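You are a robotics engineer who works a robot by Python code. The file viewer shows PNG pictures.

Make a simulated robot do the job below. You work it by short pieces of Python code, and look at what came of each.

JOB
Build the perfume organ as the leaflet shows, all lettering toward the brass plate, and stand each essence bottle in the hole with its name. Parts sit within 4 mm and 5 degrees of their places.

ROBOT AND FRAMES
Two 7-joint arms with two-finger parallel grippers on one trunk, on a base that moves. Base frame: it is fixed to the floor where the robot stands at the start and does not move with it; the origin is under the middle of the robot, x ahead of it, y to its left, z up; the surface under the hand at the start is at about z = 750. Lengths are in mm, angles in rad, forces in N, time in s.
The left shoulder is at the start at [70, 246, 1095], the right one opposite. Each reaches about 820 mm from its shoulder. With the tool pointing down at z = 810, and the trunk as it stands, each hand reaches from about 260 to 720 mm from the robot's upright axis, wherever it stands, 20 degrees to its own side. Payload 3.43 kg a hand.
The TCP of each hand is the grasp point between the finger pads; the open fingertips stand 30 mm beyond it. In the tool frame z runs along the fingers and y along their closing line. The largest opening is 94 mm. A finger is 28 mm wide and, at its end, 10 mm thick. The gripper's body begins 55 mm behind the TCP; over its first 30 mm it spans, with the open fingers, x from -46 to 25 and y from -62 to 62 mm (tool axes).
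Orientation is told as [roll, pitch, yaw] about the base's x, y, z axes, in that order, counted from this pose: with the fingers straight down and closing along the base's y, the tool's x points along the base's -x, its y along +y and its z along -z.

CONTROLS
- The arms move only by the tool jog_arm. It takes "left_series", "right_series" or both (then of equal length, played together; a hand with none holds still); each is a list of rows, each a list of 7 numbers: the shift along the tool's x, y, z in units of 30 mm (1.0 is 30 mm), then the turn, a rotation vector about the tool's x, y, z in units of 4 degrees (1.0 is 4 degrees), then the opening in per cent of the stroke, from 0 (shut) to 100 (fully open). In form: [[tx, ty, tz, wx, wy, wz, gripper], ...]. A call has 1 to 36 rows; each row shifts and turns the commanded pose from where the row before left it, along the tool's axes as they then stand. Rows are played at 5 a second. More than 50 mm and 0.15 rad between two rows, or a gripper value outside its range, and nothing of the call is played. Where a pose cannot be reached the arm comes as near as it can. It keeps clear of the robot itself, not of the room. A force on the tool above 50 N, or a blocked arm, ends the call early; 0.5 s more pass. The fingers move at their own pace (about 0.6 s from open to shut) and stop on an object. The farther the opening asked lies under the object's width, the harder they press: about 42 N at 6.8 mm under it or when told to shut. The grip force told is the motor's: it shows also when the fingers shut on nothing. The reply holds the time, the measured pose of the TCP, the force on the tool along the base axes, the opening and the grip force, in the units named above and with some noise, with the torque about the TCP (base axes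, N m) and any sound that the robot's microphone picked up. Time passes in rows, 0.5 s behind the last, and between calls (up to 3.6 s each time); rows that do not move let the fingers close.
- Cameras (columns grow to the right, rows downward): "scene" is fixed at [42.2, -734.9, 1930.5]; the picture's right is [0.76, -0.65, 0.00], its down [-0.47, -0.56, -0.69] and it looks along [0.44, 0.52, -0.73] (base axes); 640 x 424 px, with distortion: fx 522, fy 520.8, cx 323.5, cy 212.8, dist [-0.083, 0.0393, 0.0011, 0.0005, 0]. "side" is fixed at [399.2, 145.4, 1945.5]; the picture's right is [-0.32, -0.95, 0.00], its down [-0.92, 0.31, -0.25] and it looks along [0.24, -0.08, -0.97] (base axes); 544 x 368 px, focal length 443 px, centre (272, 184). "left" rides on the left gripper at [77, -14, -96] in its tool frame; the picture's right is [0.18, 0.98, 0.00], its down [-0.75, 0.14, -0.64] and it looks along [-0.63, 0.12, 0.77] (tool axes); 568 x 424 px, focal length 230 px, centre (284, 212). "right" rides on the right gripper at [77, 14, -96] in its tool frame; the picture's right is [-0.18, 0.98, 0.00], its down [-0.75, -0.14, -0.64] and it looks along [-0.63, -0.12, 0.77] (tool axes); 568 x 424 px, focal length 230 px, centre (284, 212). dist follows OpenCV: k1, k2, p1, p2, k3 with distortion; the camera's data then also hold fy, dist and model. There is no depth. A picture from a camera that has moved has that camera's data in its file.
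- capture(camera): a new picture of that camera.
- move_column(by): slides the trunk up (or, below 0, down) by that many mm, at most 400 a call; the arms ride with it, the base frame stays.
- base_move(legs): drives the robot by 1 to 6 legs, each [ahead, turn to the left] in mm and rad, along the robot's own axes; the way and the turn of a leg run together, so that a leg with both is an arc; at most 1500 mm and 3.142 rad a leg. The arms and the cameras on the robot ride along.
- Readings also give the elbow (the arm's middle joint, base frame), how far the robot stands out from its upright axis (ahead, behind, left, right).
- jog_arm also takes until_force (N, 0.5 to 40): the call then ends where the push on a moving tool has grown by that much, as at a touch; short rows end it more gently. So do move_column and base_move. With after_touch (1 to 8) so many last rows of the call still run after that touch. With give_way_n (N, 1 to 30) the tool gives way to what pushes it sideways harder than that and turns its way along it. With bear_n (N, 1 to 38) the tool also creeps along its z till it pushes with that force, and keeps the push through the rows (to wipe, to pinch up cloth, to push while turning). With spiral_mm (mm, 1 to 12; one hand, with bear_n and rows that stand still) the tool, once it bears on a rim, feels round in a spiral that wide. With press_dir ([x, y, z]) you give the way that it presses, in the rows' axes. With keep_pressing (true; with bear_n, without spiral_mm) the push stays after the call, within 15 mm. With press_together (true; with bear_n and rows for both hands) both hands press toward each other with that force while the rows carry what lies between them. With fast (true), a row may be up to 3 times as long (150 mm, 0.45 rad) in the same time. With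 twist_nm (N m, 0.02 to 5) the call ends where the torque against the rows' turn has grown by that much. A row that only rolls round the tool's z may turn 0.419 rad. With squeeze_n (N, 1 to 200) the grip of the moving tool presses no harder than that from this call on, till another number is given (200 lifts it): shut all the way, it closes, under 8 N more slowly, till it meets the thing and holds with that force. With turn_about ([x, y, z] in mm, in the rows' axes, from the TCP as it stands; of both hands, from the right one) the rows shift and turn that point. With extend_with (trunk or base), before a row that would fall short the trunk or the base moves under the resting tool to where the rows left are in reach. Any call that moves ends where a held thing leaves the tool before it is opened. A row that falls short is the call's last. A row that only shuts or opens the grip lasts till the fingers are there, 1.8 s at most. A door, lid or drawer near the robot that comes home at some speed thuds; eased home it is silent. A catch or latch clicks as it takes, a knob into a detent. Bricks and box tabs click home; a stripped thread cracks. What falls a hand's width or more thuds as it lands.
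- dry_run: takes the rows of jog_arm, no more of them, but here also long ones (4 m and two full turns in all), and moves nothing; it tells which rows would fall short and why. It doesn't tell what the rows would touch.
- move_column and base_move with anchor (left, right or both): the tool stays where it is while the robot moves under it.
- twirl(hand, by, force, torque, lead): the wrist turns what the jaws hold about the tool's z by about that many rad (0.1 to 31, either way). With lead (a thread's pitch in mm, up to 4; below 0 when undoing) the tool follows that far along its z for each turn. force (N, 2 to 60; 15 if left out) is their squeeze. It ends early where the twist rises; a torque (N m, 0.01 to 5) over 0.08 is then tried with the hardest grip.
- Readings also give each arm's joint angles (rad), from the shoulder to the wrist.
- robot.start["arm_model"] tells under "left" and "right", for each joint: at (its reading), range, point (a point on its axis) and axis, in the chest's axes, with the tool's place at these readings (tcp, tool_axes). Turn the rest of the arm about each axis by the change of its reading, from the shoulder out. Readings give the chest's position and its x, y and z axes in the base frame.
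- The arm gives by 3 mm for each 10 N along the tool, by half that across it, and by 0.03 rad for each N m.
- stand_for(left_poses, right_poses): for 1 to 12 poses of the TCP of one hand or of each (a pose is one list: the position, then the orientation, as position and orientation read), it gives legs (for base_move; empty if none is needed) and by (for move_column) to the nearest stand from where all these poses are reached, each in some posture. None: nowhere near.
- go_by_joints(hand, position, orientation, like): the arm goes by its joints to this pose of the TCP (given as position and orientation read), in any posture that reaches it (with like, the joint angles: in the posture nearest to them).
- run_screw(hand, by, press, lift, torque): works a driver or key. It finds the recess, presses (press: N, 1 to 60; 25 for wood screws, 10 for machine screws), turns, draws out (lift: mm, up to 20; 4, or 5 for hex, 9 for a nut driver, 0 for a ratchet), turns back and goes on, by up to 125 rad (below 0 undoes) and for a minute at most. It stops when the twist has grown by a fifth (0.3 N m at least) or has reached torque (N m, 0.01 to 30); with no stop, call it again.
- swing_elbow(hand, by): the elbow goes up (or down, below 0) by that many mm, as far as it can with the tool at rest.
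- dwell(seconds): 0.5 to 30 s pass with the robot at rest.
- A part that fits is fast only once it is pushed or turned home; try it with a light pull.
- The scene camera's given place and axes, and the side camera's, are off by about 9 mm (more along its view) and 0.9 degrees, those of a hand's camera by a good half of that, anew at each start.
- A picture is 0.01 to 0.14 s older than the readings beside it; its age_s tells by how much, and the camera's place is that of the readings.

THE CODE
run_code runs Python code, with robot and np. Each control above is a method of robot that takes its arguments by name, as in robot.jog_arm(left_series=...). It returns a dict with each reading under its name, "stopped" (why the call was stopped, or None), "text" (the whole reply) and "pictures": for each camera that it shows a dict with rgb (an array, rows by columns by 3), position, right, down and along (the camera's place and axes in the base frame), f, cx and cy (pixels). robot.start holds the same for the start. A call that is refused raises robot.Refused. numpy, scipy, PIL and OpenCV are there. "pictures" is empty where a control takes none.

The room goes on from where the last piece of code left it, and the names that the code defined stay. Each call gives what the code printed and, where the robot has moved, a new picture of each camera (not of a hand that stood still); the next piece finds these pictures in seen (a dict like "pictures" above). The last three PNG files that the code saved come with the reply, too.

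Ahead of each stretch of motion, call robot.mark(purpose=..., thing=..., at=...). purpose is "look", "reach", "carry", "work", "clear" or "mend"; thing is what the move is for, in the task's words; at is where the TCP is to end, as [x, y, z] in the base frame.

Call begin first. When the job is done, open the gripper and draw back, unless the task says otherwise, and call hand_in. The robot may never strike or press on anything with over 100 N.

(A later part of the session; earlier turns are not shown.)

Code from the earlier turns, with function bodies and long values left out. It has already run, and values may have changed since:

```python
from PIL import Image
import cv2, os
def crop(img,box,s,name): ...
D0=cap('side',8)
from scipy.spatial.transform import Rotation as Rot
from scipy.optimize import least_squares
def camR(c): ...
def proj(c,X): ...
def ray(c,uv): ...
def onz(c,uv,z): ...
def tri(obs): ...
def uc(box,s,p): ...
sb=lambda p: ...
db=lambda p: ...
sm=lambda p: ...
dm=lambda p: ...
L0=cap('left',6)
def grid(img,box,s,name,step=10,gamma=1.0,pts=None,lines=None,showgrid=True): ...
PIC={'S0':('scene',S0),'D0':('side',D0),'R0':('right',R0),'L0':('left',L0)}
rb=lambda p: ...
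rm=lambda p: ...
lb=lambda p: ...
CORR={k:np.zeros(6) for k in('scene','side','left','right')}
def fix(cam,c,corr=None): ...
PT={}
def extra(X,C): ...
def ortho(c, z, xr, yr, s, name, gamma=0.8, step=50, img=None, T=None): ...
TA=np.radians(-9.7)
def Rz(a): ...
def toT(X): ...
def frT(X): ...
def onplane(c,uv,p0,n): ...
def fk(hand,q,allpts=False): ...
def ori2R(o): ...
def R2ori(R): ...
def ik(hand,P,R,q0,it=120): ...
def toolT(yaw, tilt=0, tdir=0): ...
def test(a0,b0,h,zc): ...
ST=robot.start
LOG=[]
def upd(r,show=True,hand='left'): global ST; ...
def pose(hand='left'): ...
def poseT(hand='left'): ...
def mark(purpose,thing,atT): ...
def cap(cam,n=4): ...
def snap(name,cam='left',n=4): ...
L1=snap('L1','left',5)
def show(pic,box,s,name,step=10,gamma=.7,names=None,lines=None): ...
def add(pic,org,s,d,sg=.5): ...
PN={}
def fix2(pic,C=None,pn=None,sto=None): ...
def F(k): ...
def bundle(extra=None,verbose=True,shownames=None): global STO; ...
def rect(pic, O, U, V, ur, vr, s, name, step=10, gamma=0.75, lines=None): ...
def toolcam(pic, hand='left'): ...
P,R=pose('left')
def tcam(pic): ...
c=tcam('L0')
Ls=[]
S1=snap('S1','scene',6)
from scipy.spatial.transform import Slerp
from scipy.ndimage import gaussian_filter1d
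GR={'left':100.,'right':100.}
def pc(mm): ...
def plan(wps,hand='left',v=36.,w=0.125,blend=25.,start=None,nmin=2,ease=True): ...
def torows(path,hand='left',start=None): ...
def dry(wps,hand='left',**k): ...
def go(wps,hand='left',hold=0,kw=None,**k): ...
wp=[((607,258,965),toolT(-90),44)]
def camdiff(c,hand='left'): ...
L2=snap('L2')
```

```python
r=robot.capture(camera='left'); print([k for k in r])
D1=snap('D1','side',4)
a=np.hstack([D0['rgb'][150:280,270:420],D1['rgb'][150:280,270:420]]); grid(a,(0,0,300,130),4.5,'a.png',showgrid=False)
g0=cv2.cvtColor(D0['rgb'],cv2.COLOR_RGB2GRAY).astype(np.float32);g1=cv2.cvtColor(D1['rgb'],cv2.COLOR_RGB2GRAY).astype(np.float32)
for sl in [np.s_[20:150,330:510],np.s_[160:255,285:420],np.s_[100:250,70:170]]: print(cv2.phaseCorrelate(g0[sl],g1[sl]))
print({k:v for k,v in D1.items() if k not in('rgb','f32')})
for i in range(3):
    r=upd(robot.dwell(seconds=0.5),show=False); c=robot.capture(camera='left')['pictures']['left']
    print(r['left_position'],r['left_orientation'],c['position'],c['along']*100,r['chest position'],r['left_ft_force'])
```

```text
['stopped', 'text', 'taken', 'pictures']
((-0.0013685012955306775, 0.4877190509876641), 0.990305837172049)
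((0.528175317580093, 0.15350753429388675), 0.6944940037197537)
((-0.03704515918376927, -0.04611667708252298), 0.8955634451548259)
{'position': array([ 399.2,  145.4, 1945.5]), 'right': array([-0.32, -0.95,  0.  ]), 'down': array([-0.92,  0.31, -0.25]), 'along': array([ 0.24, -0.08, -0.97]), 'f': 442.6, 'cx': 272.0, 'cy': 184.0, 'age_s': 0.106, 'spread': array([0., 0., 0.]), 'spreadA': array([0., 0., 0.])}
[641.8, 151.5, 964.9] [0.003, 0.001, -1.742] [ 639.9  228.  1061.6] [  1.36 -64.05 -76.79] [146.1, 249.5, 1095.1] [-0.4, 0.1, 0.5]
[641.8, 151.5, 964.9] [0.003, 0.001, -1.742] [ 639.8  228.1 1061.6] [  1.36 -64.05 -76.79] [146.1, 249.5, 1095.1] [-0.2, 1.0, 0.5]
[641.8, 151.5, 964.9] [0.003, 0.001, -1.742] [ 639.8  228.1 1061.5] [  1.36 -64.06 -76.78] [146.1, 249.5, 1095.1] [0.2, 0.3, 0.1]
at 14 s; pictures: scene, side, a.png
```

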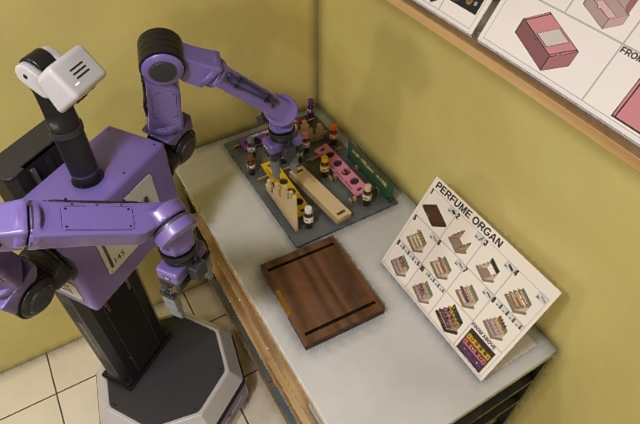

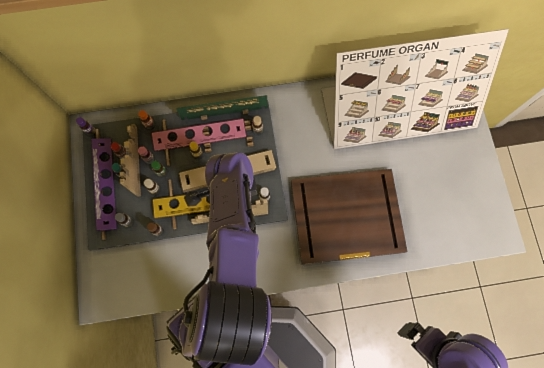

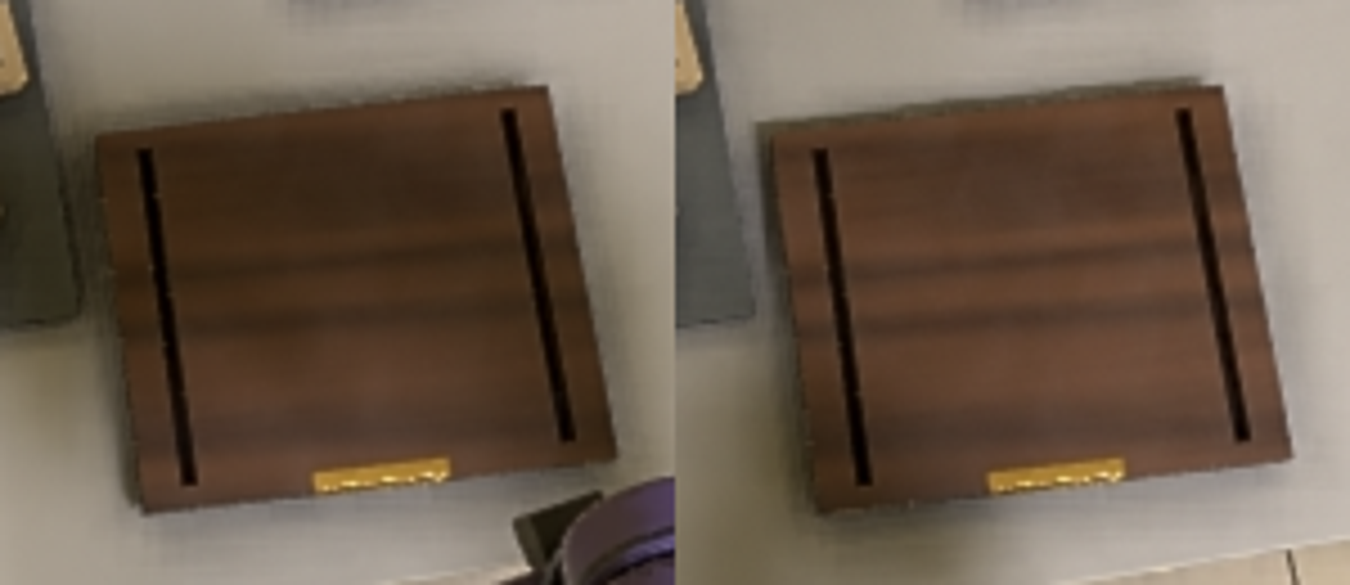

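```python
add('L2',(150,0),5,{'slotL_front':(112,991),'slotL_back':(749,1099),'cFL':(62,906,.7),'cBL':(808,1038,.8),'ye2':(864,588,.4),'lgrey':(778,933),'br1':(125,1150,.7),'sh2':(1083,950,.4)})
add('L2',(330,0),5,{'pk2':(645,783,.4),'tan':(622,1083,.7),'yellow':(1103,192,1)})
bundle(extra,shownames=['slotL_front','slotL_back','slotR_front','slotR_back','ye2','sh2','pk2','lgrey','tan','yellow'])
from scipy.ndimage import map_coordinates
def FT(pic):
    c=F(pic); o=dict(c)
    for k in('position','right','down','along'): o[k]=toT(c[k])
    return o
def rectp(cx,cy,w,h): return np.array([[cx-w/2,cy-h/2],[cx+w/2,cy-h/2],[cx+w/2,cy+h/2],[cx-w/2,cy+h/2]])
def circ(cx,cy,r,n=24): a=np.arange(n)*2*np.pi/n; return np.c_[cx+r*np.cos(a),cy+r*np.sin(a)]
# prism: dict(loops=[outer,holes...], z0,z1, R,t)
def psamples(m,counts=None,ds=2.5):
    P=[];D=[];cn=[];k=0
    for L in m['loops']:
        n=len(L)
        for i in range(n):
            a,b=L[i],L[(i+1)%n]
            segs=[(np.r_[a,z],np.r_[b,z]) for z in(m['z0'],m['z1'])]
            if n<20 or L is m['loops'][0]: segs.append((np.r_[a,m['z0']],np.r_[a,m['z1']]))
            for p,q in segs:
                ln=np.linalg.norm(q-p); c=counts[k] if counts else max(1,int(ln/ds)); k+=1; cn.append(c)
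                f=(np.arange(c)+1)/(c+1); P.append(p+f[:,None]*(q-p)); D.append(np.tile((q-p)/max(ln,1e-6),(c,1)))
    return np.vstack(P)@m['R'].T+m['t'],np.vstack(D)@m['R'].T,cn
def blocked(m,C,X,eps=.4):
    lo=m['loops'][0].min(0)-2; hi=m['loops'][0].max(0)+2; S=4
    M=np.zeros((int((hi[1]-lo[1])*S)+1,int((hi[0]-lo[0])*S)+1),np.uint8)
    for i,L in enumerate(m['loops']): cv2.fillPoly(M,[np.round((L-lo)*S).astype(np.int32)],int(i==0))
    M=cv2.erode(M,np.ones((5,5),np.uint8))
    c=(C-m['t'])@m['R']; x=(X-m['t'])@m['R']; d=c-x; d[np.abs(d)<1e-9]=1e-9
    blo=np.r_[lo,m['z0']+eps/4];bhi=np.r_[hi,m['z1']-eps/4]
    t1=(blo-x)/d;t2=(bhi-x)/d; ta=np.clip(np.minimum(t1,t2).max(1),0,1); tb=np.clip(np.maximum(t1,t2).min(1),0,1)
    ok=tb>ta; out=np.zeros(len(X),bool)
    for f in np.linspace(0,1,60)**1.5:
        p=x[:,:2]+(ta+(tb-ta)*f)[:,None]*d[:,:2]; ij=np.clip(np.round((p-lo)*S).astype(int),0,[M.shape[1]-1,M.shape[0]-1])
        out|=ok&(M[ij[:,1],ij[:,0]]>0)
    return out
HP={}  # pic -> (TCP pose in table frame, opening)
MNT=np.array([75.2,-14.6,-96.6]); MR=np.array([[.1837,.9830,0],[-.7542,.1409,-.6413],[-.6304,.1178,.7673]])
def tcp_from_cam(c,hand='left'):
    s=np.array([1,1 if hand=='left' else -1,1]); mr=MR*s*np.array([[s[1]],[1],[1]])
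    U,_,Vt=np.linalg.svd(camR(c).T@mr); R=U@Vt; return toT(c['position']-R@(MNT*s)),Rz(TA).T@R
def handocc(pic):
    cam,c=PIC[pic]
    if cam not in('left','right'): return []
    P,R=tcp_from_cam(c,cam); w=c.get('w',94)/2; o=[]
    for s in(-1,1):
        o.append(dict(loops=[rectp(0,s*(w+5),32,14)],z0=0,z1=32,R=R,t=P)); o.append(dict(loops=[rectp(0,s*(w+7),34,20)],z0=-60,z1=5,R=R,t=P))
    o.append(dict(loops=[rectp(-10,0,74,112)],z0=-85,z1=-52,R=R,t=P)); return o
L2['w']=44.4
def snap(name,cam='left',n=4):
    c=cap(cam,n); PIC[name]=(cam,c)
    if cam in('left','right'):
        c['w']=ST[cam+'_grip_width']; c['read']=pose(cam); c['q']=ST[cam+'_joint angles']
    return c
def findedges(c,X,D,W=2.5,thr=4):
    uv=proj(c,X); t=proj(c,X+D*.5)-uv; ln=np.linalg.norm(t,axis=1)+1e-9; t/=ln[:,None]; n=np.c_[-t[:,1],t[:,0]]
    img=c.get('f32',c['rgb']).astype(np.float32); ss=np.arange(-W-.5,W+.51,.125)
    g=uv[:,None,:]+ss[None,:,None]*n[:,None,:]-.5
    pr=np.stack([map_coordinates(img[...,k],[g[...,1],g[...,0]],order=3,mode='nearest') for k in range(3)],-1)
    gm=np.linalg.norm(pr[:,8:]-pr[:,:-8],axis=2); sm=ss[4:-4]
    pk=np.zeros_like(gm,bool); pk[:,1:-1]=(gm[:,1:-1]>=gm[:,:-2])&(gm[:,1:-1]>gm[:,2:])
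    sc=gm*pk*np.exp(-(sm/W)**2*1.2); j=sc.argmax(1); mag=gm[np.arange(len(j)),j]
    ok=(sc.max(1)>0)&(mag>thr)&(uv[:,0]>3)&(uv[:,1]>3)&(uv[:,0]<img.shape[1]-3)&(uv[:,1]<img.shape[0]-3)&((X-c['position'])@c['along']>20)&(ln>.05)
    return uv+sm[j][:,None]*n,n,np.minimum(mag/25,1)*ok
def efit(model,p0,sig,pics,occ=(),Ws=(3,2,1.5,1.2),sel=None,verbose=True,keys=None):
    """model(p:dict)->prism ; sig: dict of free params -> prior sd"""
    p=dict(p0); ks=list(sig)
    for W in Ws:
        m=model(p); X,D,cn=psamples(m); data=[]
        for pic in pics:
            c=FT(pic); vis=~blocked(m,c['position'],X)
            for o in list(occ)+handocc(pic): vis&=~blocked(o,c['position'],X)
            if sel: vis&=sel((X-m['t'])@m['R'],pic)
            i=np.where(vis)[0]
            if len(i)==0: continue
            e,n,w=findedges(c,X[i],D[i],W); k=w>0
            dens=np.minimum(1,np.linalg.norm(proj(c,X[i]+D[i]*2.5)-proj(c,X[i]),axis=1)/2.5)
            data.append((c,i[k],e[k],n[k],(w*np.sqrt(dens))[k]*(1 if PIC[pic][0] in('left','right') else .6),pic))
        def res(x,parts=False):
            q=dict(p);q.update(zip(ks,x)); Y=psamples(model(q),cn)[0]
            r=[((proj(c,Y[i])-e)*n).sum(1)*w/.5 for c,i,e,n,w,_ in data]
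            if parts: return r
            return np.concatenate(r+[np.array([(q[k]-p0[k])/sig[k] for k in ks])])
        s=least_squares(res,[p[k] for k in ks],loss='cauchy',f_scale=1,max_nfev=15); p.update(zip(ks,map(float,s.x)))
    sd=np.sqrt(np.diag(np.linalg.pinv(s.jac.T@s.jac)))
    if verbose: print(' '.join(f'{k}={p[k]:.2f}({d:.2f})' for k,d in zip(ks,sd)),'|',[(d[5],len(r),round(float(np.median(np.abs(r))*.5),2)) for d,r in zip(data,res(s.x,True)) if len(r)])
    efit.data=data; efit.cn=cn
    return p
def overlay(pic,ms,box,s,name,gamma=.75,occ=(),ret=False):
    from PIL import ImageDraw
    c=FT(pic); a=255*(c['rgb']/255.)**gamma
    if box is None:
        uv=np.vstack([proj(c,psamples(m)[0]) for m in ms]); H,W=a.shape[:2]
        box=(max(0,uv[:,0].min()-8),max(0,uv[:,1].min()-8),min(W,uv[:,0].max()+8),min(H,uv[:,1].max()+8))
    box=tuple(int(b) for b in box); s=s or min(14,1150/max(box[2]-box[0],box[3]-box[1]))
    im=Image.fromarray(a.astype(np.uint8)).crop(box); im=im.resize((int(im.width*s),int(im.height*s)),Image.BICUBIC); d=ImageDraw.Draw(im)
    for m in ms:
        X=psamples(m,ds=1.2)[0]; vis=(X-c['position'])@c['along']>20
        for o in list(ms)+list(occ)+handocc(pic): vis&=~blocked(o,c['position'],X)
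        for u,v in (proj(c,X[vis])-box[:2])*s: d.rectangle([u-.6,v-.6,u+.6,v+.6],fill=(0,255,255))
    if ret: return im
    im.save(name)
def pose_of(p): return Rot.from_euler('xyz',np.radians([p.get('rx',0),p.get('ry',0),p['yaw']])).as_matrix(),np.array([p['a'],p['b'],p['z']])
def cheek(p):
    # local: x from low end to tall end (origin mid-length, bottom), up z
    L=p['L']; pts=[(-L/2,0),(-L/2,p['h0'])]
    for i in range(3):
        c=p['c0']+i*p['pitch']; h=p['h0']+i*p['dh']; w,n=p['tw']/2,p['nw']/2; g=h+p['g']
        pts+=[(c-w,h),(c-w,g),(c-n,g),(c-n,g+p['nh']),(c+n,g+p['nh']),(c+n,g),(c+w,g),(c+w,h)]
        e=c+p['pitch']/2 if i<2 else p['f0']
        pts+=[(e,h),(e,h+p['dh'] if i<2 else p['H'])]
    n0,n1=p['nc']-p['ng']/2,p['nc']+p['ng']/2
    pts+=[(n0,p['H']),(n0,p['Hn']),(n1,p['Hn']),(n1,p['H']),(L/2,p['H']),(L/2,0)]
    R,t=pose_of(p); return dict(loops=[np.array(pts)],z0=-p['T']/2,z1=p['T']/2,R=R@np.array([[1,0,0],[0,0,-1],[0,1,0.]]),t=t)
CD=dict(L=202,h0=30,dh=34,c0=-73,pitch=57,tw=28,nw=14,g=26,nh=12,f0=71,nc=86,ng=8,H=152,Hn=126,T=8)
cA=dict(CD,a=606.5,b=294,z=753,yaw=-90.6); cB=dict(CD,a=806.5,b=532.5,z=753,yaw=177.6)
ims=[overlay(p,[cheek(cA)],None,s,None,ret=True) for p,s in(('L2',5),('L1',8))]
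ims[0].save('a.png'); ims[1].save('b.png'); overlay('R0',[cheek(cA),cheek(cB)],(420,195,568,320),8,'c.png')
```

```text
cost 28.552084301664028 nobs 124 sto [ 0.25 -0.01  0.06]
scene [-2.43  1.46  2.7 ] [-0.57 -0.19 -0.06] sd [4.82 4.82 5.49] [0.19 0.18 0.21]
side [-1.95 -2.17 -1.1 ] [ 0.35 -0.09 -0.15] sd [4.88 5.17 4.39] [0.25 0.23 0.17]
left [-1.92  1.08  0.44] [-0.15  0.06 -0.27] sd [1.39 2.17 2.63] [0.18 0.16 0.15]
right [ 0.3  -1.56 -2.38] [ 0.02 -0.11 -0.13] sd [1.79 2.33 2.64] [0.19 0.17 0.16]
lgrey [643.8  190.06 838.53] sd [1.18 1.2  3.38]
pk2 [852.43 235.1  774.13] sd [1.96 1.48 3.79]
sh2 [743.41 168.4  787.69] sd [1.42 1.35 3.62]
slotL_back [666.04  84.21 776.14] sd [1.3  1.23 3.3 ]
slotL_front [462.16  92.61 776.26] sd [1.2  1.09 3.29]
slotR_back [ 656.82 -139.8   776.13] sd [1.71 1.75 3.3 ]
slotR_front [ 453.1  -130.88  776.16] sd [1.44 1.57 3.3 ]
tan [843.92 180.06 837.51] sd [1.94 1.59 3.53]
ye2 [655.82 249.18 770.57] sd [1.19 1.18 3.59]
yellow [798.45 358.9  836.85] sd [1.94 1.53 3.6 ]
  big S0 cFR [-0.53 -2.01]
  big L0 matFR [ 0.04 -1.51]
  big L1 yellow [2.12 0.71]
at 14 s; pictures: a.png, b.png, c.png
```

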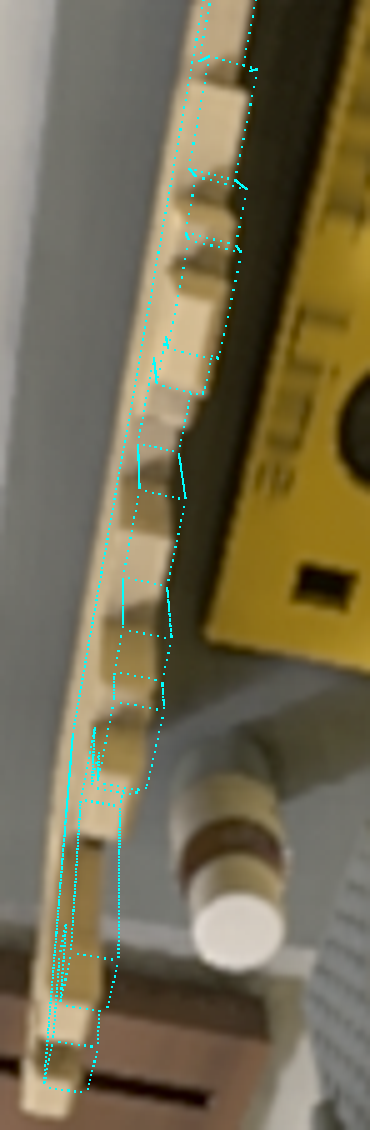

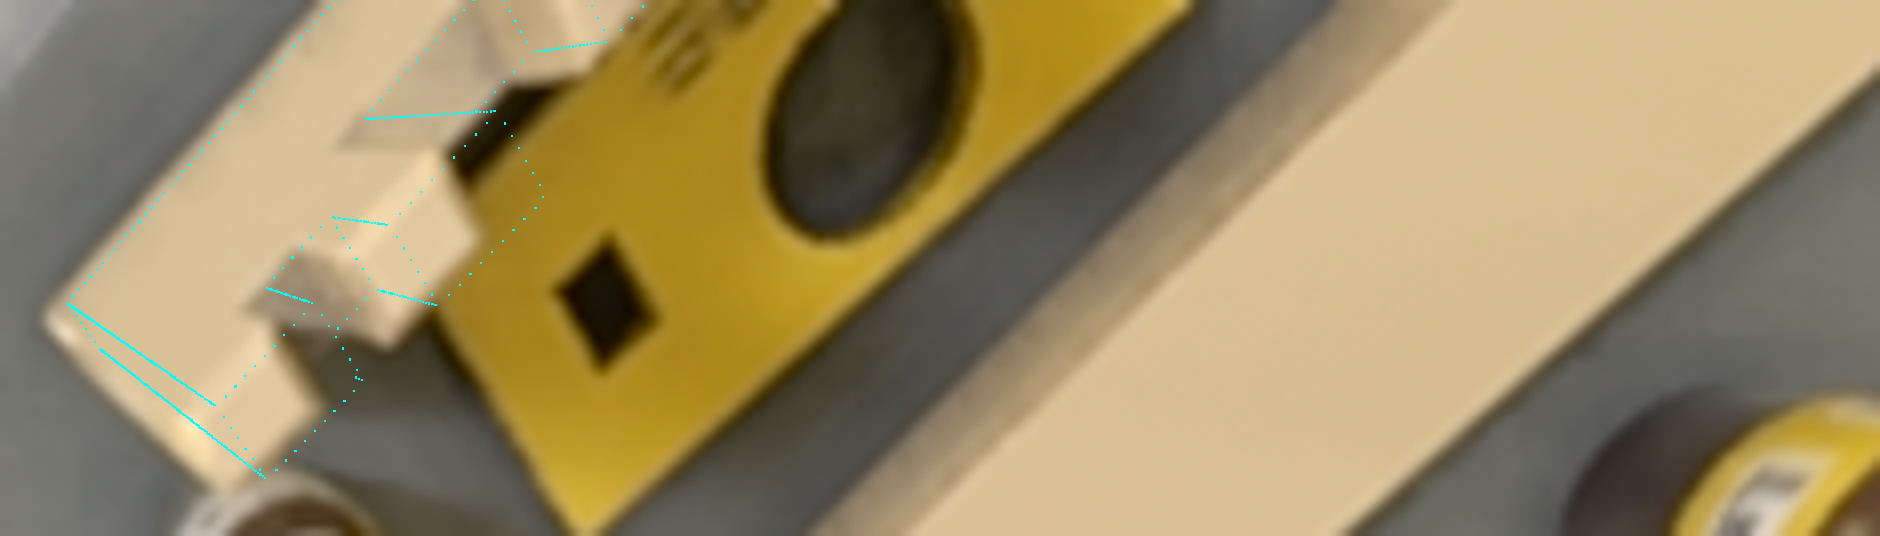

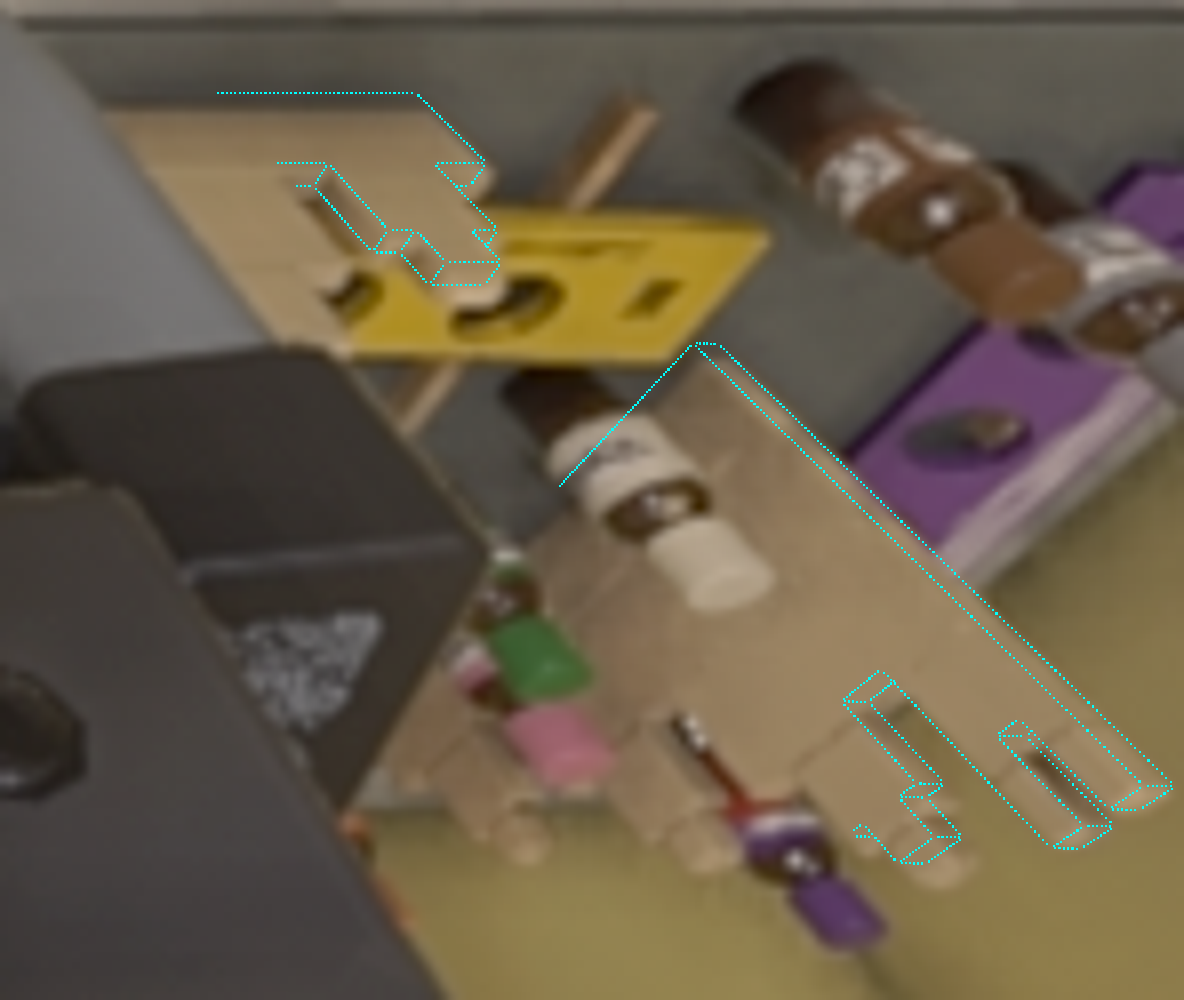

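```python
FOB=[(93.9,-1,1,(211.5,142.3)),(93.9,1,1,(369.3,171)),(93.9,1,-1,(353,204.5)),(93.9,-1,-1,(212,182.5)),(44.4,-1,1,(255.5,150.5)),(44.4,1,1,(331.3,164)),(44.4,1,-1,(319.7,197.5))]
def tcamL(C=None):
    U,_,Vt=np.linalg.svd(MR); R=U@Vt
    return fix('left',dict(position=MNT,right=R[0],down=R[1],along=R[2],f=229.9,cx=284,cy=212),C)
def fres(C,xa=13,dy=0,z=30):
    c=tcamL(C); return np.array([proj(c,[sx*xa,s*(w/2+dy),z])[0]-uv for w,s,sx,uv in FOB])
s=least_squares(lambda x:np.r_[fres(np.r_[x[:3],CORR['left'][3:]],x[3],x[4]).ravel(),x[4]/3],[0,0,0,13,0]); print(s.x,s.fun)
XA,DY=s.x[3:]
extra0=extra
def extra(X,C): return list(extra0(X,C))+list(fres(C['left'],XA,DY).ravel()/1.0)
bundle(extra,shownames=['slotL_front','slotL_back','slotR_front','slotR_back','ye2','sh2','pk2','lgrey','matFR','lfBL'])
print(fres(CORR['left'],XA,DY).ravel())
```

```text
[-2.95 -0.31  1.24 13.31  0.96] [ 0.25  0.42  0.34 -0.24  0.35 -0.45  0.2  -0.72 -0.38 -0.08  0.04 -0.04 -0.83  1.11  0.32]
cost 30.750341989087367 nobs 124 sto [-0.12  0.32  0.08]
scene [-2.58  1.84  3.  ] [-0.6  -0.2  -0.05] sd [4.81 4.81 5.38] [0.18 0.18 0.21]
side [-1.88 -1.68  0.05] [ 0.33 -0.09 -0.16] sd [4.87 5.11 3.5 ] [0.25 0.23 0.17]
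left [-3.06 -0.38  1.23] [-0.18  0.12 -0.25] sd [0.47 0.5  0.8 ] [0.16 0.15 0.13]
right [-0.18 -2.66 -1.32] [ 0.03 -0.13 -0.14] sd [1.73 1.86 1.54] [0.18 0.17 0.16]
lfBL [756.55 -24.98 752.11] sd [1.66 1.56 2.09]
lgrey [643.01 189.97 836.71] sd [0.73 0.84 1.54]
matFR [574.46 138.55 752.94] sd [1.58 1.1  2.12]
pk2 [852.01 235.2  772.43] sd [1.85 1.14 2.17]
sh2 [742.82 168.34 785.95] sd [1.18 1.09 1.95]
slotL_back [665.31  84.13 774.56] sd [0.95 1.02 1.43]
slotL_front [461.42  92.5  774.71] sd [0.86 0.86 1.41]
slotR_back [ 656.18 -139.89  774.55] sd [1.47 1.66 1.44]
slotR_front [ 452.48 -130.96  774.58] sd [1.24 1.48 1.43]
ye2 [655.09 249.19 768.65] sd [0.82 0.8  1.89]
  big S0 cFR [-0.51 -2.04]
  big L0 matFR [ 0.05 -1.51]
  big L1 yellow [2.09 0.67]
[ 0.18  0.4   0.26 -0.27  0.26 -0.5   0.12 -0.73 -0.44 -0.09 -0.02 -0.06 -0.9   1.07]
at 14 s; pictures: none, as the robot has not moved
```

```python
def basem(p):
    R,t=pose_of(p); return dict(loops=[rectp(0,0,p['D'],p['W']),rectp(p['so'],p['sp']/2,p['sl'],p['sw']),rectp(p['so'],-p['sp']/2,p['sl'],p['sw'])],z0=-p['th'],z1=0,R=R,t=t)
bs=dict(a=558.8,b=-23.5,z=774.5,yaw=-2.35,D=228,W=280,th=24,so=0,sp=224,sl=204,sw=9.5)
topsel=lambda X,pic: X[:,2]>-.01
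bs=efit(basem,bs,dict(a=3,b=3,z=2,yaw=1,D=3,W=3,so=1,sp=2,sl=2,sw=2),['L0','L1','L2','R0','R1','S0','D0'],sel=topsel,occ=[cheek(cA)],Ws=(1.5,1.2,1))
for pc_ in['L0','L1','L2','R0','R1']: efit(basem,bs,dict(a=3,b=3,yaw=1,sw=2),[pc_],sel=topsel,occ=[cheek(cA)],Ws=(1.2,1))
cA.update(a=604.3,b=290.5)
cA=efit(cheek,cA,dict(a=3,b=3,yaw=1,z=1),['L0','L1','L2','R0','S0','D0'],Ws=(3,2.5,2))
dims=dict(L=2,h0=2,dh=1,c0=2,pitch=1,tw=2,nw=2,g=2,nh=2,f0=2,nc=2,ng=1,H=3,Hn=3,T=1)
cA=efit(cheek,cA,dict(a=3,b=3,yaw=1,z=1,**dims),['L0','L1','L2','R0','S0','D0'],Ws=(2,1.5,1.5,1.2))
overlay('L2',[cheek(cA)],(240,0,330,230),5.5,'a.png'); overlay('L1',[cheek(cA)],(300,0,400,70),10,'b.png'); overlay('S0',[cheek(cA)],None,None,'c.png')
```

```text
a=559.00(0.07) b=-23.53(0.05) z=774.70(0.06) yaw=-2.39(0.02) D=229.66(0.14) W=279.40(0.13) so=-0.16(0.24) sp=223.69(0.10) sl=204.36(0.46) sw=8.89(0.07) | [('L0', 325, 0.09), ('L1', 531, 0.12), ('L2', 218, 0.11), ('R0', 645, 0.08), ('R1', 369, 0.11), ('S0', 709, 0.05), ('D0', 737, 0.05)]
a=558.94(0.24) b=-23.59(0.07) yaw=-2.36(0.07) sw=8.87(0.16) | [('L0', 325, 0.08)]
a=559.17(0.06) b=-23.46(0.05) yaw=-2.35(0.04) sw=8.63(0.11) | [('L1', 532, 0.11)]
a=558.59(0.21) b=-23.65(0.12) yaw=-2.40(0.08) sw=7.98(0.32) | [('L2', 216, 0.09)]
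a=559.07(0.19) b=-23.51(0.09) yaw=-2.47(0.07) sw=9.01(0.19) | [('R0', 646, 0.08)]
a=558.65(0.14) b=-23.67(0.05) yaw=-2.53(0.05) sw=9.32(0.12) | [('R1', 372, 0.09)]
a=603.56(0.07) b=289.99(0.07) yaw=-91.23(0.06) z=759.19(0.24) | [('L0', 184, 0.28), ('L1', 222, 0.17), ('L2', 452, 0.34), ('R0', 136, 0.29), ('S0', 553, 0.11), ('D0', 302, 0.1)]
a=603.63(0.05) b=291.30(0.23) yaw=-90.98(0.05) z=761.18(0.38) L=204.35(0.46) h0=26.15(0.53) dh=34.38(0.27) c0=-72.80(0.29) pitch=58.21(0.15) tw=28.52(0.25) nw=14.45(0.35) g=26.23(0.53) nh=12.22(0.63) f0=75.26(0.28) nc=88.12(0.27) ng=8.42(0.28) H=146.09(0.48) Hn=123.43(1.78) T=9.07(0.09) | [('L0', 184, 0.12), ('L1', 193, 0.12), ('L2', 422, 0.15), ('R0', 135, 0.26), ('S0', 524, 0.06), ('D0', 299, 0.07)]
at 14 s; pictures: a.png, b.png, c.png
```

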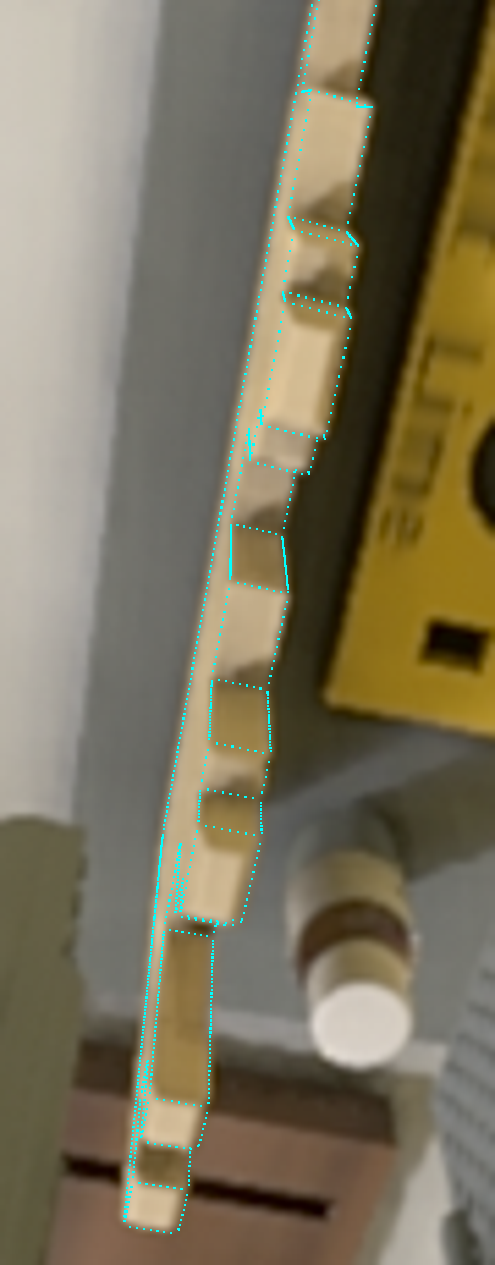

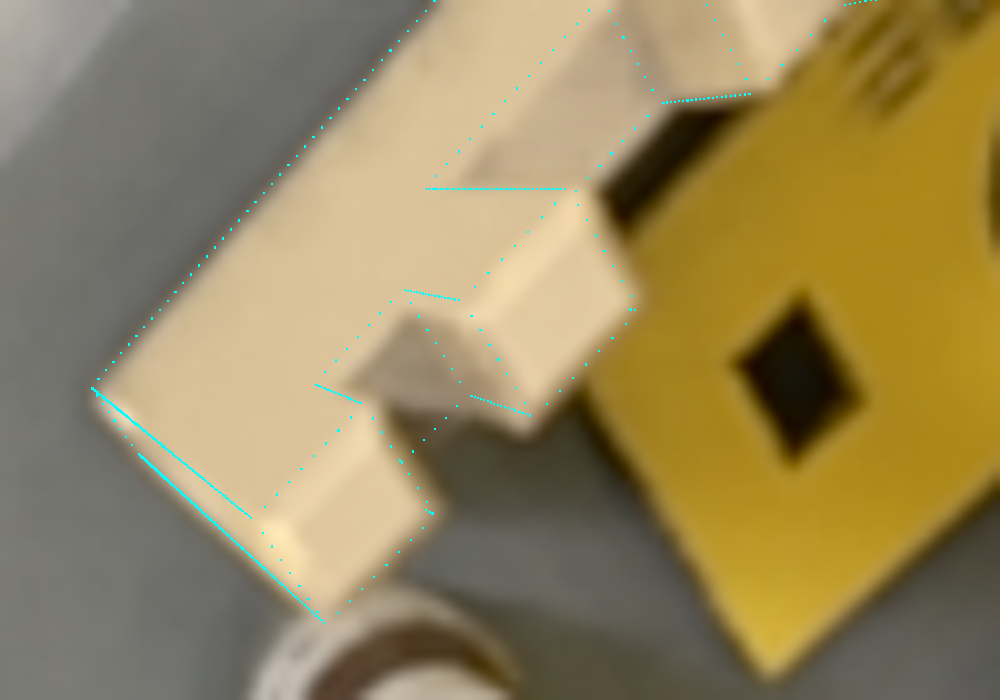

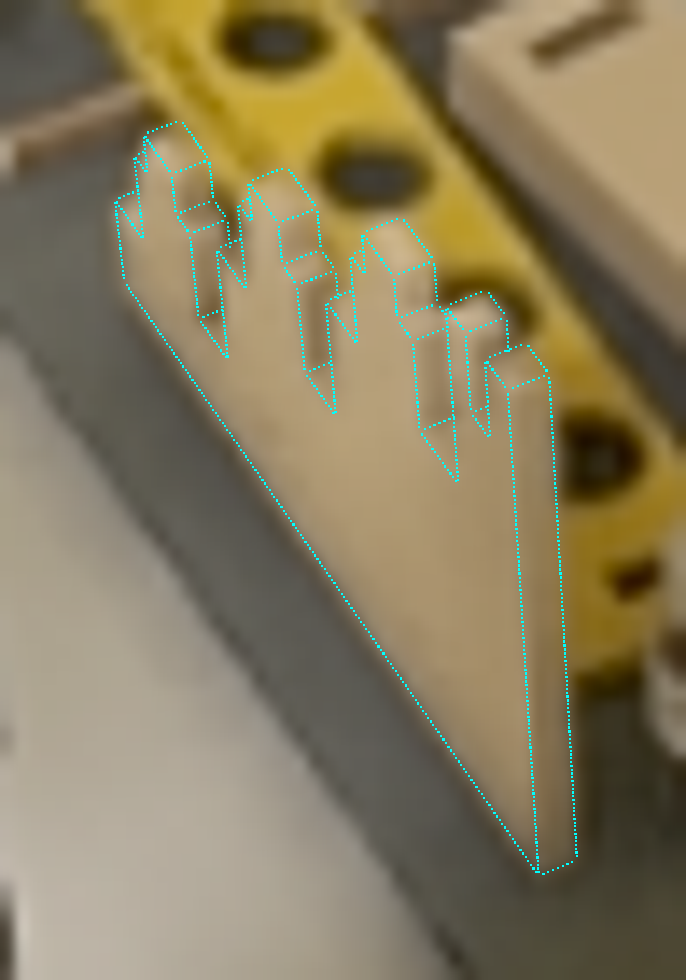

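```python
CAMP={}; CMP=[]
def refresh(hand='left'):
    c=robot.capture(camera=hand)['pictures'][hand]; CAMP[hand]=tcp_from_cam(c,hand)
    P,R=pose(hand); P=toT(P);R=Rz(TA).T@R; Pc,Rc=CAMP[hand]
    Rch=np.array(ST['chest axes']).T; pf,Rf=fk(hand,ST[hand+'_joint angles']); pf=toT(Rch@pf+ST['chest position'])
    CMP.append((hand,P,R,Pc,Rc,pf))
    print('   cam-TCP',Pc,np.degrees(R2ori(Rc)),'| read-cam (tool)',(P-Pc)@Rc,np.degrees(Rot.from_matrix(Rc.T@R).as_rotvec()),'fk-cam',(pf-Pc)@Rc)
def poseT(hand='left'):
    if hand in CAMP: return CAMP[hand]
    P,R=pose(hand); return toT(P),Rz(TA).T@R
def play(rows,hand='left',**kw):
    for i in range(0,len(rows),36):
        r=upd(robot.jog_arm(**{hand+'_series':rows[i:i+36]},**kw),hand=hand); GR[hand]=rows[i:i+36][-1][6]
        if r['stopped']: break
    refresh(hand); return r
def go(wps,hand='left',hold=0,kw=None,grip=None,**k):
    rows=torows(plan(wps,hand,**k),hand); rows+=[[0]*6+[rows[-1][6]]]*hold
    if grip is not None: rows+=[[0]*6+[pc(grip)]]
    return play(rows,hand,**(kw or {}))
def grip(mm,hand='left',n=1,**kw): return play([[0]*6+[pc(mm)]]*n,hand,**kw)
refresh()
print({k:(v[:3],np.degrees(v[3:])) for k,v in PN.items()})
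mark('reach','near side cheek',(602.9,253,868))
r=go([((602.9,253,935),toolT(-91),36),((602.9,253,868),None,30)],v=28)
L3=snap('L3'); overlay('L3',[cheek(cA)],(200,0,370,270),4,'a.png')
```

```text
cam-TCP [607.26 257.6  964.84] [  0.27   0.1  -90.01] | read-cam (tool) [-0.13 -0.16 -0.06] [ 0.1  -0.04  0.1 ] fk-cam [ 0.23  1.15 -0.38]
{'R0': (array([-0.02, -0.1 , -0.08]), array([ 0.06,  0.03, -0.05])), 'L0': (array([-0.02,  0.14,  0.03]), array([-0.1 , -0.  , -0.04])), 'L1': (array([ 0.02, -0.08, -0.15]), array([0.07, 0.04, 0.02])), 'R1': (array([0.02, 0.08, 0.07]), array([-0.05, -0.04,  0.04])), 'L2': (array([ 0.03, -0.03,  0.13]), array([ 0.  , -0.01,  0.01]))}
t=15.2 stop=None | left T=[602.78 252.47 868.7 ] oriT=[ -0.23  -0.34 -91.03] F_T=[-0.84 -0.45 -0.3 ] M_T=[-0.02 -0.   -0.03] w=30.6 gf=0.1 q=[ 2.75  0.04 -0.61  2.42  0.62 -0.5  -1.53]
    left joints allow a turn about the tool's z of: [2.269, -2.793]
   cam-TCP [603.15 254.29 867.77] [ -0.22  -0.32 -90.96] | read-cam (tool) [-1.83 -0.35 -0.92] [ 0.01 -0.02  0.07] fk-cam [-0.82  0.46 -1.05]
at 15 s; pictures: scene, left, side, a.png
```

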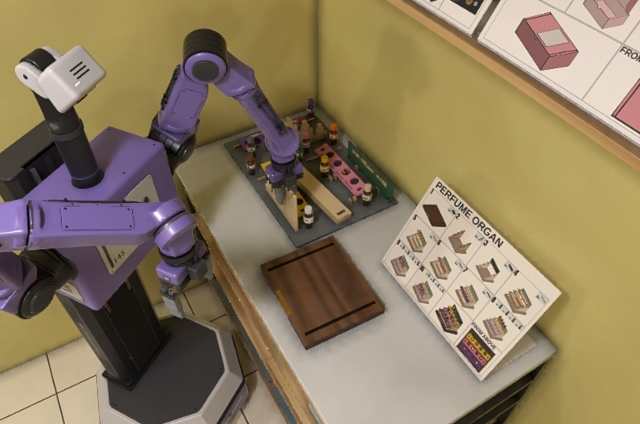

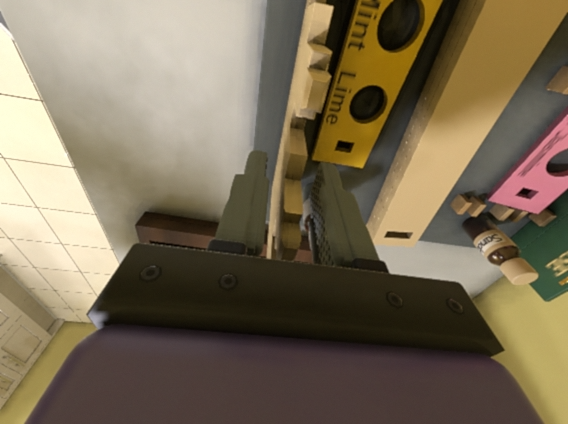

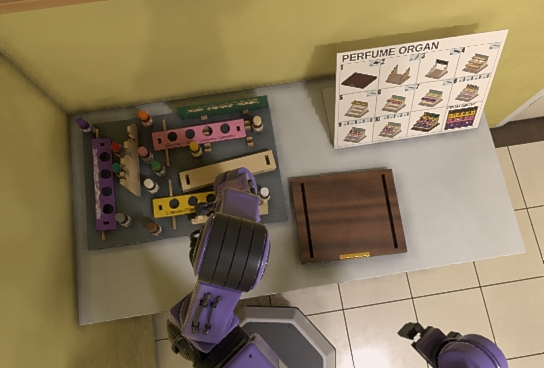

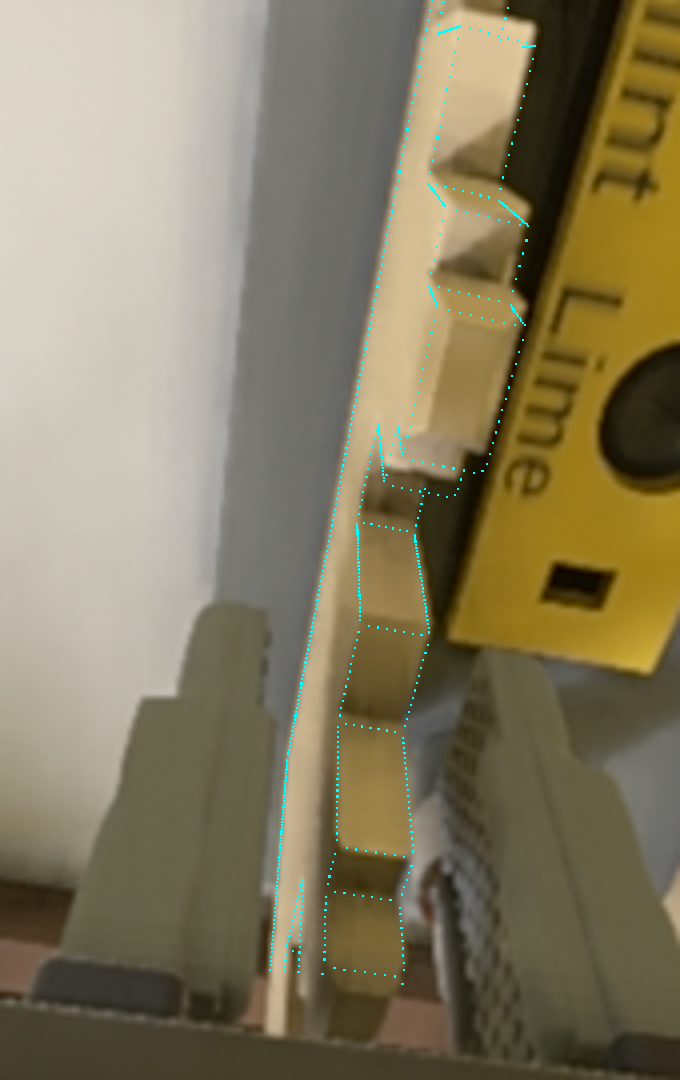

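```python
def rackm(p):
    R,t=pose_of(p); loops=[rectp(0,0,p['W'],p['L'])]+[rectp(p['so'],s*p['sp']/2,p['sl'],p['sw']) for s in(-1,1)]
    if 'hr' in p: loops+=[circ(p['ho'],(i-1.5)*p['hp'],p['hr']) for i in range(4)]
    return dict(loops=loops,z0=-p['th'],z1=0,R=R,t=t)
for pic in['L3']: efit(cheek,cA,dict(a=3,b=3,yaw=.3,z=3),[pic],Ws=(4,3,2,1.5))
show('L3',(300,0,568,300),4,'a.png',names=list(PT))
Pr,Rr=PIC['L3'][1]['read']; c=dict(L3); c['position']=Pr+Rr@MNT; PIC['L3r']=('left',c)
efit(cheek,cA,dict(a=3,b=3,yaw=.3,z=3),['L3r'],Ws=(4,3,2,1.5))
print(proj(F('L3'),[PT['ye2'],PT['sh2'],PT['pk2'],PT['tan']]),proj(F('L3r'),[PT['ye2'],PT['sh2'],PT['pk2'],PT['tan']]))
```

```text
a=603.24(0.04) b=292.90(0.06) yaw=-90.77(0.05) z=761.25(0.23) | [('L3', 291, 0.18)]
a=602.97(0.04) b=291.13(0.06) yaw=-90.77(0.05) z=762.15(0.24) | [('L3r', 291, 0.18)]
[[344.44 149.04]
 [398.59 236.57]
 [526.12 195.22]
 [522.47 279.31]] [[345.2  146.82]
 [399.3  234.91]
 [527.11 193.34]
 [523.52 277.47]]
at 15 s; pictures: a.png
```

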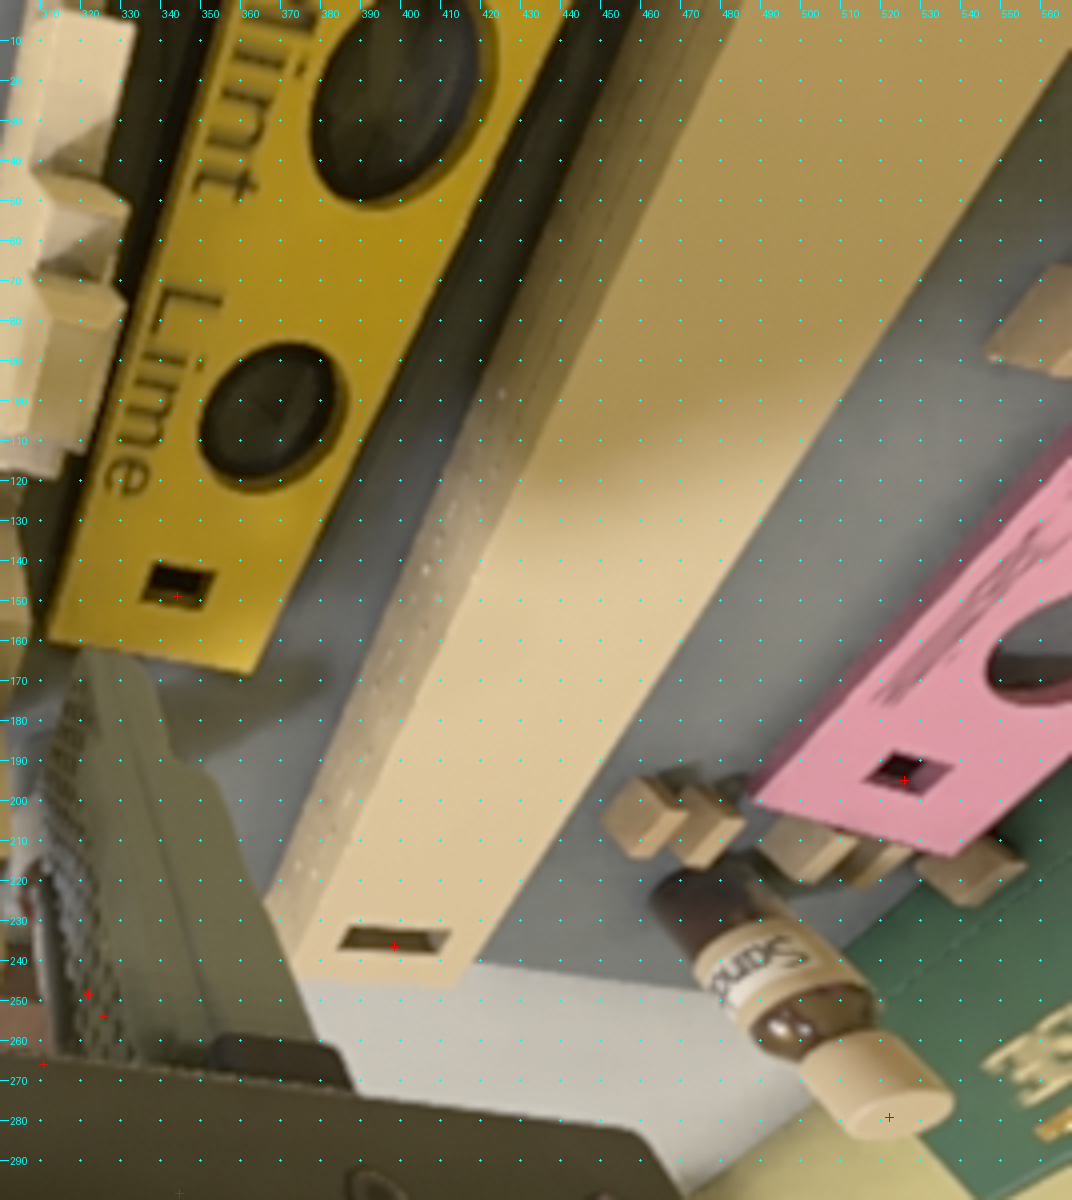

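```python
del PIC['L3r']
for k,src,h in(('L0',robot.start,'left'),('R0',robot.start,'right'),('L1',LOG[0],'left'),('R1',LOG[0],'right'),('L2',LOG[1],'left')):
    PIC[k][1]['read']=(np.array(src[h+'_position'],float),ori2R(src[h+'_orientation']))
U,_,Vt=np.linalg.svd(MR); MR=U@Vt
def mnt(h):
    s=np.array([1,1 if h=='left' else -1,1]); return MNT*s,MR*s*np.array([[s[1]],[1],[1]])
def setcam(pic,wp=1,wo=.5):
    h,c=PIC[pic]
    if 'given' not in c: c['given']={k:np.array(c[k]) for k in('position','right','down','along')}
    m,mr=mnt(h); P,R=c['read']; U,_,Vt=np.linalg.svd(camR(c['given']).T@mr); Rc=U@Vt
    Rm=Rc@Rot.from_rotvec(wo*Rot.from_matrix(Rc.T@R).as_rotvec()).as_matrix()
    c['position']=wp*(P+Rm@m)+(1-wp)*c['given']['position']; c['right'],c['down'],c['along']=mr@Rm.T
add('L3',(300,0),4,{'ye2':(178,586,.4),'sh2':(394,939,.4),'pk2':(907,773,.4),'tan':(895,1114,.7)})
hp=[k for k in PIC if PIC[k][0] in('left','right')]
import io,contextlib
for wp_,wo in((0,0),(1,0),(1,1),(.5,.5),(1,.5)):
    for k in hp: setcam(k,wp_,wo)
    f=io.StringIO()
    with contextlib.redirect_stdout(f): bundle(extra,shownames=[])
    print(wp_,wo,f.getvalue().split('\n')[0])
bundle(extra,shownames=['slotL_front','slotL_back','slotR_front','slotR_back','ye2','sh2','pk2','lgrey','matFR','lfBL'])
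print({k:(v[:3],np.degrees(v[3:])) for k,v in PN.items()})
for pc_ in['L0','L1','L2','R0','R1']: efit(basem,bs,dict(a=3,b=3,yaw=1,sw=2),[pc_],sel=topsel,occ=[cheek(cA)],Ws=(1.5,1.2,1))
```

```text
0 0 cost 34.16761135572865 nobs 128 sto [-0.34  0.75  0.1 ]
1 0 cost 29.09063944558766 nobs 128 sto [-0.03  0.06  0.07]
1 1 cost 28.742028965031263 nobs 128 sto [-0.2   0.03  0.06]
0.5 0.5 cost 29.09038634155706 nobs 128 sto [-0.26  0.38  0.08]
1 0.5 cost 28.771326407982542 nobs 128 sto [-0.11  0.04  0.07]
cost 28.771326407305555 nobs 128 sto [-0.11  0.04  0.07]
scene [-2.8   2.57  1.58] [-0.59 -0.24 -0.08] sd [4.83 4.85 5.18] [0.18 0.18 0.2 ]
side [-2.37 -1.22 -0.3 ] [ 0.29 -0.06 -0.19] sd [4.9  5.08 3.35] [0.24 0.23 0.16]
left [-2.74 -0.15  1.24] [-0.09 -0.01 -0.25] sd [0.46 0.48 0.79] [0.15 0.14 0.13]
right [ 0.13 -3.82 -1.58] [ 0.14 -0.09 -0.15] sd [1.7  1.89 1.52] [0.19 0.17 0.15]
lfBL [755.22 -24.93 752.09] sd [1.57 1.5  1.93]
lgrey [642.08 190.08 836.99] sd [0.66 0.81 1.43]
matFR [573.21 138.51 752.95] sd [1.55 1.08 2.  ]
pk2 [850.53 235.05 772.51] sd [1.49 1.07 1.62]
sh2 [741.61 168.23 785.68] sd [0.89 1.04 1.43]
slotL_back [664.21  84.1  774.32] sd [0.86 0.99 1.28]
slotL_front [460.27  92.43 774.46] sd [0.79 0.83 1.27]
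slotR_back [ 655.14 -140.09  774.3 ] sd [1.44 1.59 1.29]
slotR_front [ 451.09 -131.44  774.32] sd [1.2  1.43 1.29]
ye2 [654.2  249.21 768.45] sd [0.59 0.74 1.52]
  big S0 cFR [-0.57 -1.92]
  big L0 matFR [-0.06 -1.69]
  big L1 tan [1.19 0.82]
  big L1 yellow [2.41 0.75]
{'R0': (array([0.03, 0.02, 0.01]), array([-0.02,  0.03, -0.01])), 'L0': (array([-0.01,  0.01, -0.06]), array([-0.01, -0.03,  0.  ])), 'L1': (array([ 0.04,  0.09, -0.09]), array([-0.02,  0.06, -0.01])), 'R1': (array([-0.03, -0.05, -0.01]), array([ 0.03, -0.03, -0.01])), 'L2': (array([-0.03, -0.05,  0.14]), array([ 0.01, -0.02,  0.  ])), 'L3': (array([ 0.03, -0.  ,  0.02]), array([ 0.  ,  0.  , -0.01]))}
a=557.73(0.25) b=-23.48(0.07) yaw=-2.39(0.07) sw=8.91(0.16) | [('L0', 326, 0.08)]
a=557.93(0.06) b=-23.42(0.05) yaw=-2.37(0.04) sw=8.65(0.11) | [('L1', 531, 0.1)]
a=557.35(0.21) b=-23.53(0.12) yaw=-2.39(0.08) sw=8.02(0.31) | [('L2', 215, 0.09)]
a=558.01(0.18) b=-23.87(0.09) yaw=-2.40(0.07) sw=9.02(0.20) | [('R0', 646, 0.09)]
a=557.40(0.15) b=-23.88(0.05) yaw=-2.45(0.05) sw=9.33(0.12) | [('R1', 379, 0.09)]
at 15 s; pictures: none, as the robot has not moved
```

```python
WP=.7
for k in hp: setcam(k,WP,.5)
with contextlib.redirect_stdout(io.StringIO()): bundle(extra,shownames=[])
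bs=efit(basem,bs,dict(a=3,b=3,z=2,yaw=1,sp=1),['L0','L1','L2','R0','R1'],sel=topsel,occ=[cheek(cA)],Ws=(1.5,1.2,1))
def snap(name,cam='left',n=3):
    c=cap(cam,n); PIC[name]=(cam,c)
    if cam in('left','right'):
        c['w']=ST[cam+'_grip_width']; c['read']=pose(cam); c['q']=ST[cam+'_joint angles']; setcam(name,WP,.5)
    return c
def refresh(hand='left'):
    c=snap('_'+hand,hand,1); CAMP[hand]=tcp_from_cam(c,hand); Pg,Rg=tcp_from_cam(c['given'],hand); Pc,Rc=CAMP[hand]
    print('   est',Pc,np.degrees(R2ori(Rc)),'read-cam',(toT(pose(hand)[0])-Pg))
def picpose(pic): return tcp_from_cam(PIC[pic][1],PIC[pic][0])
refresh()
r=grip(0)
L4=snap('L4')
cA4=efit(cheek,cA,dict(a=3,b=3,yaw=1,z=3,rx=1,ry=1),['L4'],Ws=(4,3,2,1.5))
cA3=efit(cheek,cA,dict(a=3,b=3,yaw=1,z=3,rx=.1,ry=.1),['L3','L2','L1','L0'],Ws=(3,2,1.5))
overlay('L4',[cheek(cA4)],(220,0,370,270),4,'a.png')
```

```text
a=558.07(0.05) b=-23.59(0.05) z=774.30(0.05) yaw=-2.36(0.02) sp=223.98(0.10) | [('L0', 327, 0.09), ('L1', 527, 0.12), ('L2', 216, 0.16), ('R0', 647, 0.08), ('R1', 375, 0.11)]
   est [602.88 253.01 868.42] [ -0.22  -0.33 -90.99] read-cam [-0.37 -1.82  0.93]
t=15.8 stop=None | left T=[602.8  252.37 868.6 ] oriT=[ -0.23  -0.34 -90.97] F_T=[ 0.51 -0.62  1.  ] M_T=[-0.04 -0.02  0.02] w=12.4 gf=42.1 q=[ 2.75  0.04 -0.61  2.42  0.62 -0.5  -1.53]
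    left joints allow a turn about the tool's z of: [2.269, -2.793]
   est [602.89 252.91 868.33] [ -0.21  -0.33 -90.95] read-cam [-0.36 -1.81  0.92]
Traceback (most recent call last):
  File "code23", line 18, in <module>
    cA4=efit(cheek,cA,dict(a=3,b=3,yaw=1,z=3,rx=1,ry=1),['L4'],Ws=(4,3,2,1.5))
  File "code17", line 85, in efit
    s=least_squares(res,[p[k] for k in ks],loss='cauchy',f_scale=1,max_nfev=15); p.update(zip(ks,map(float,s.x)))
                         ~^^^
KeyError: 'rx'
at 16 s; pictures: scene, left, side
```

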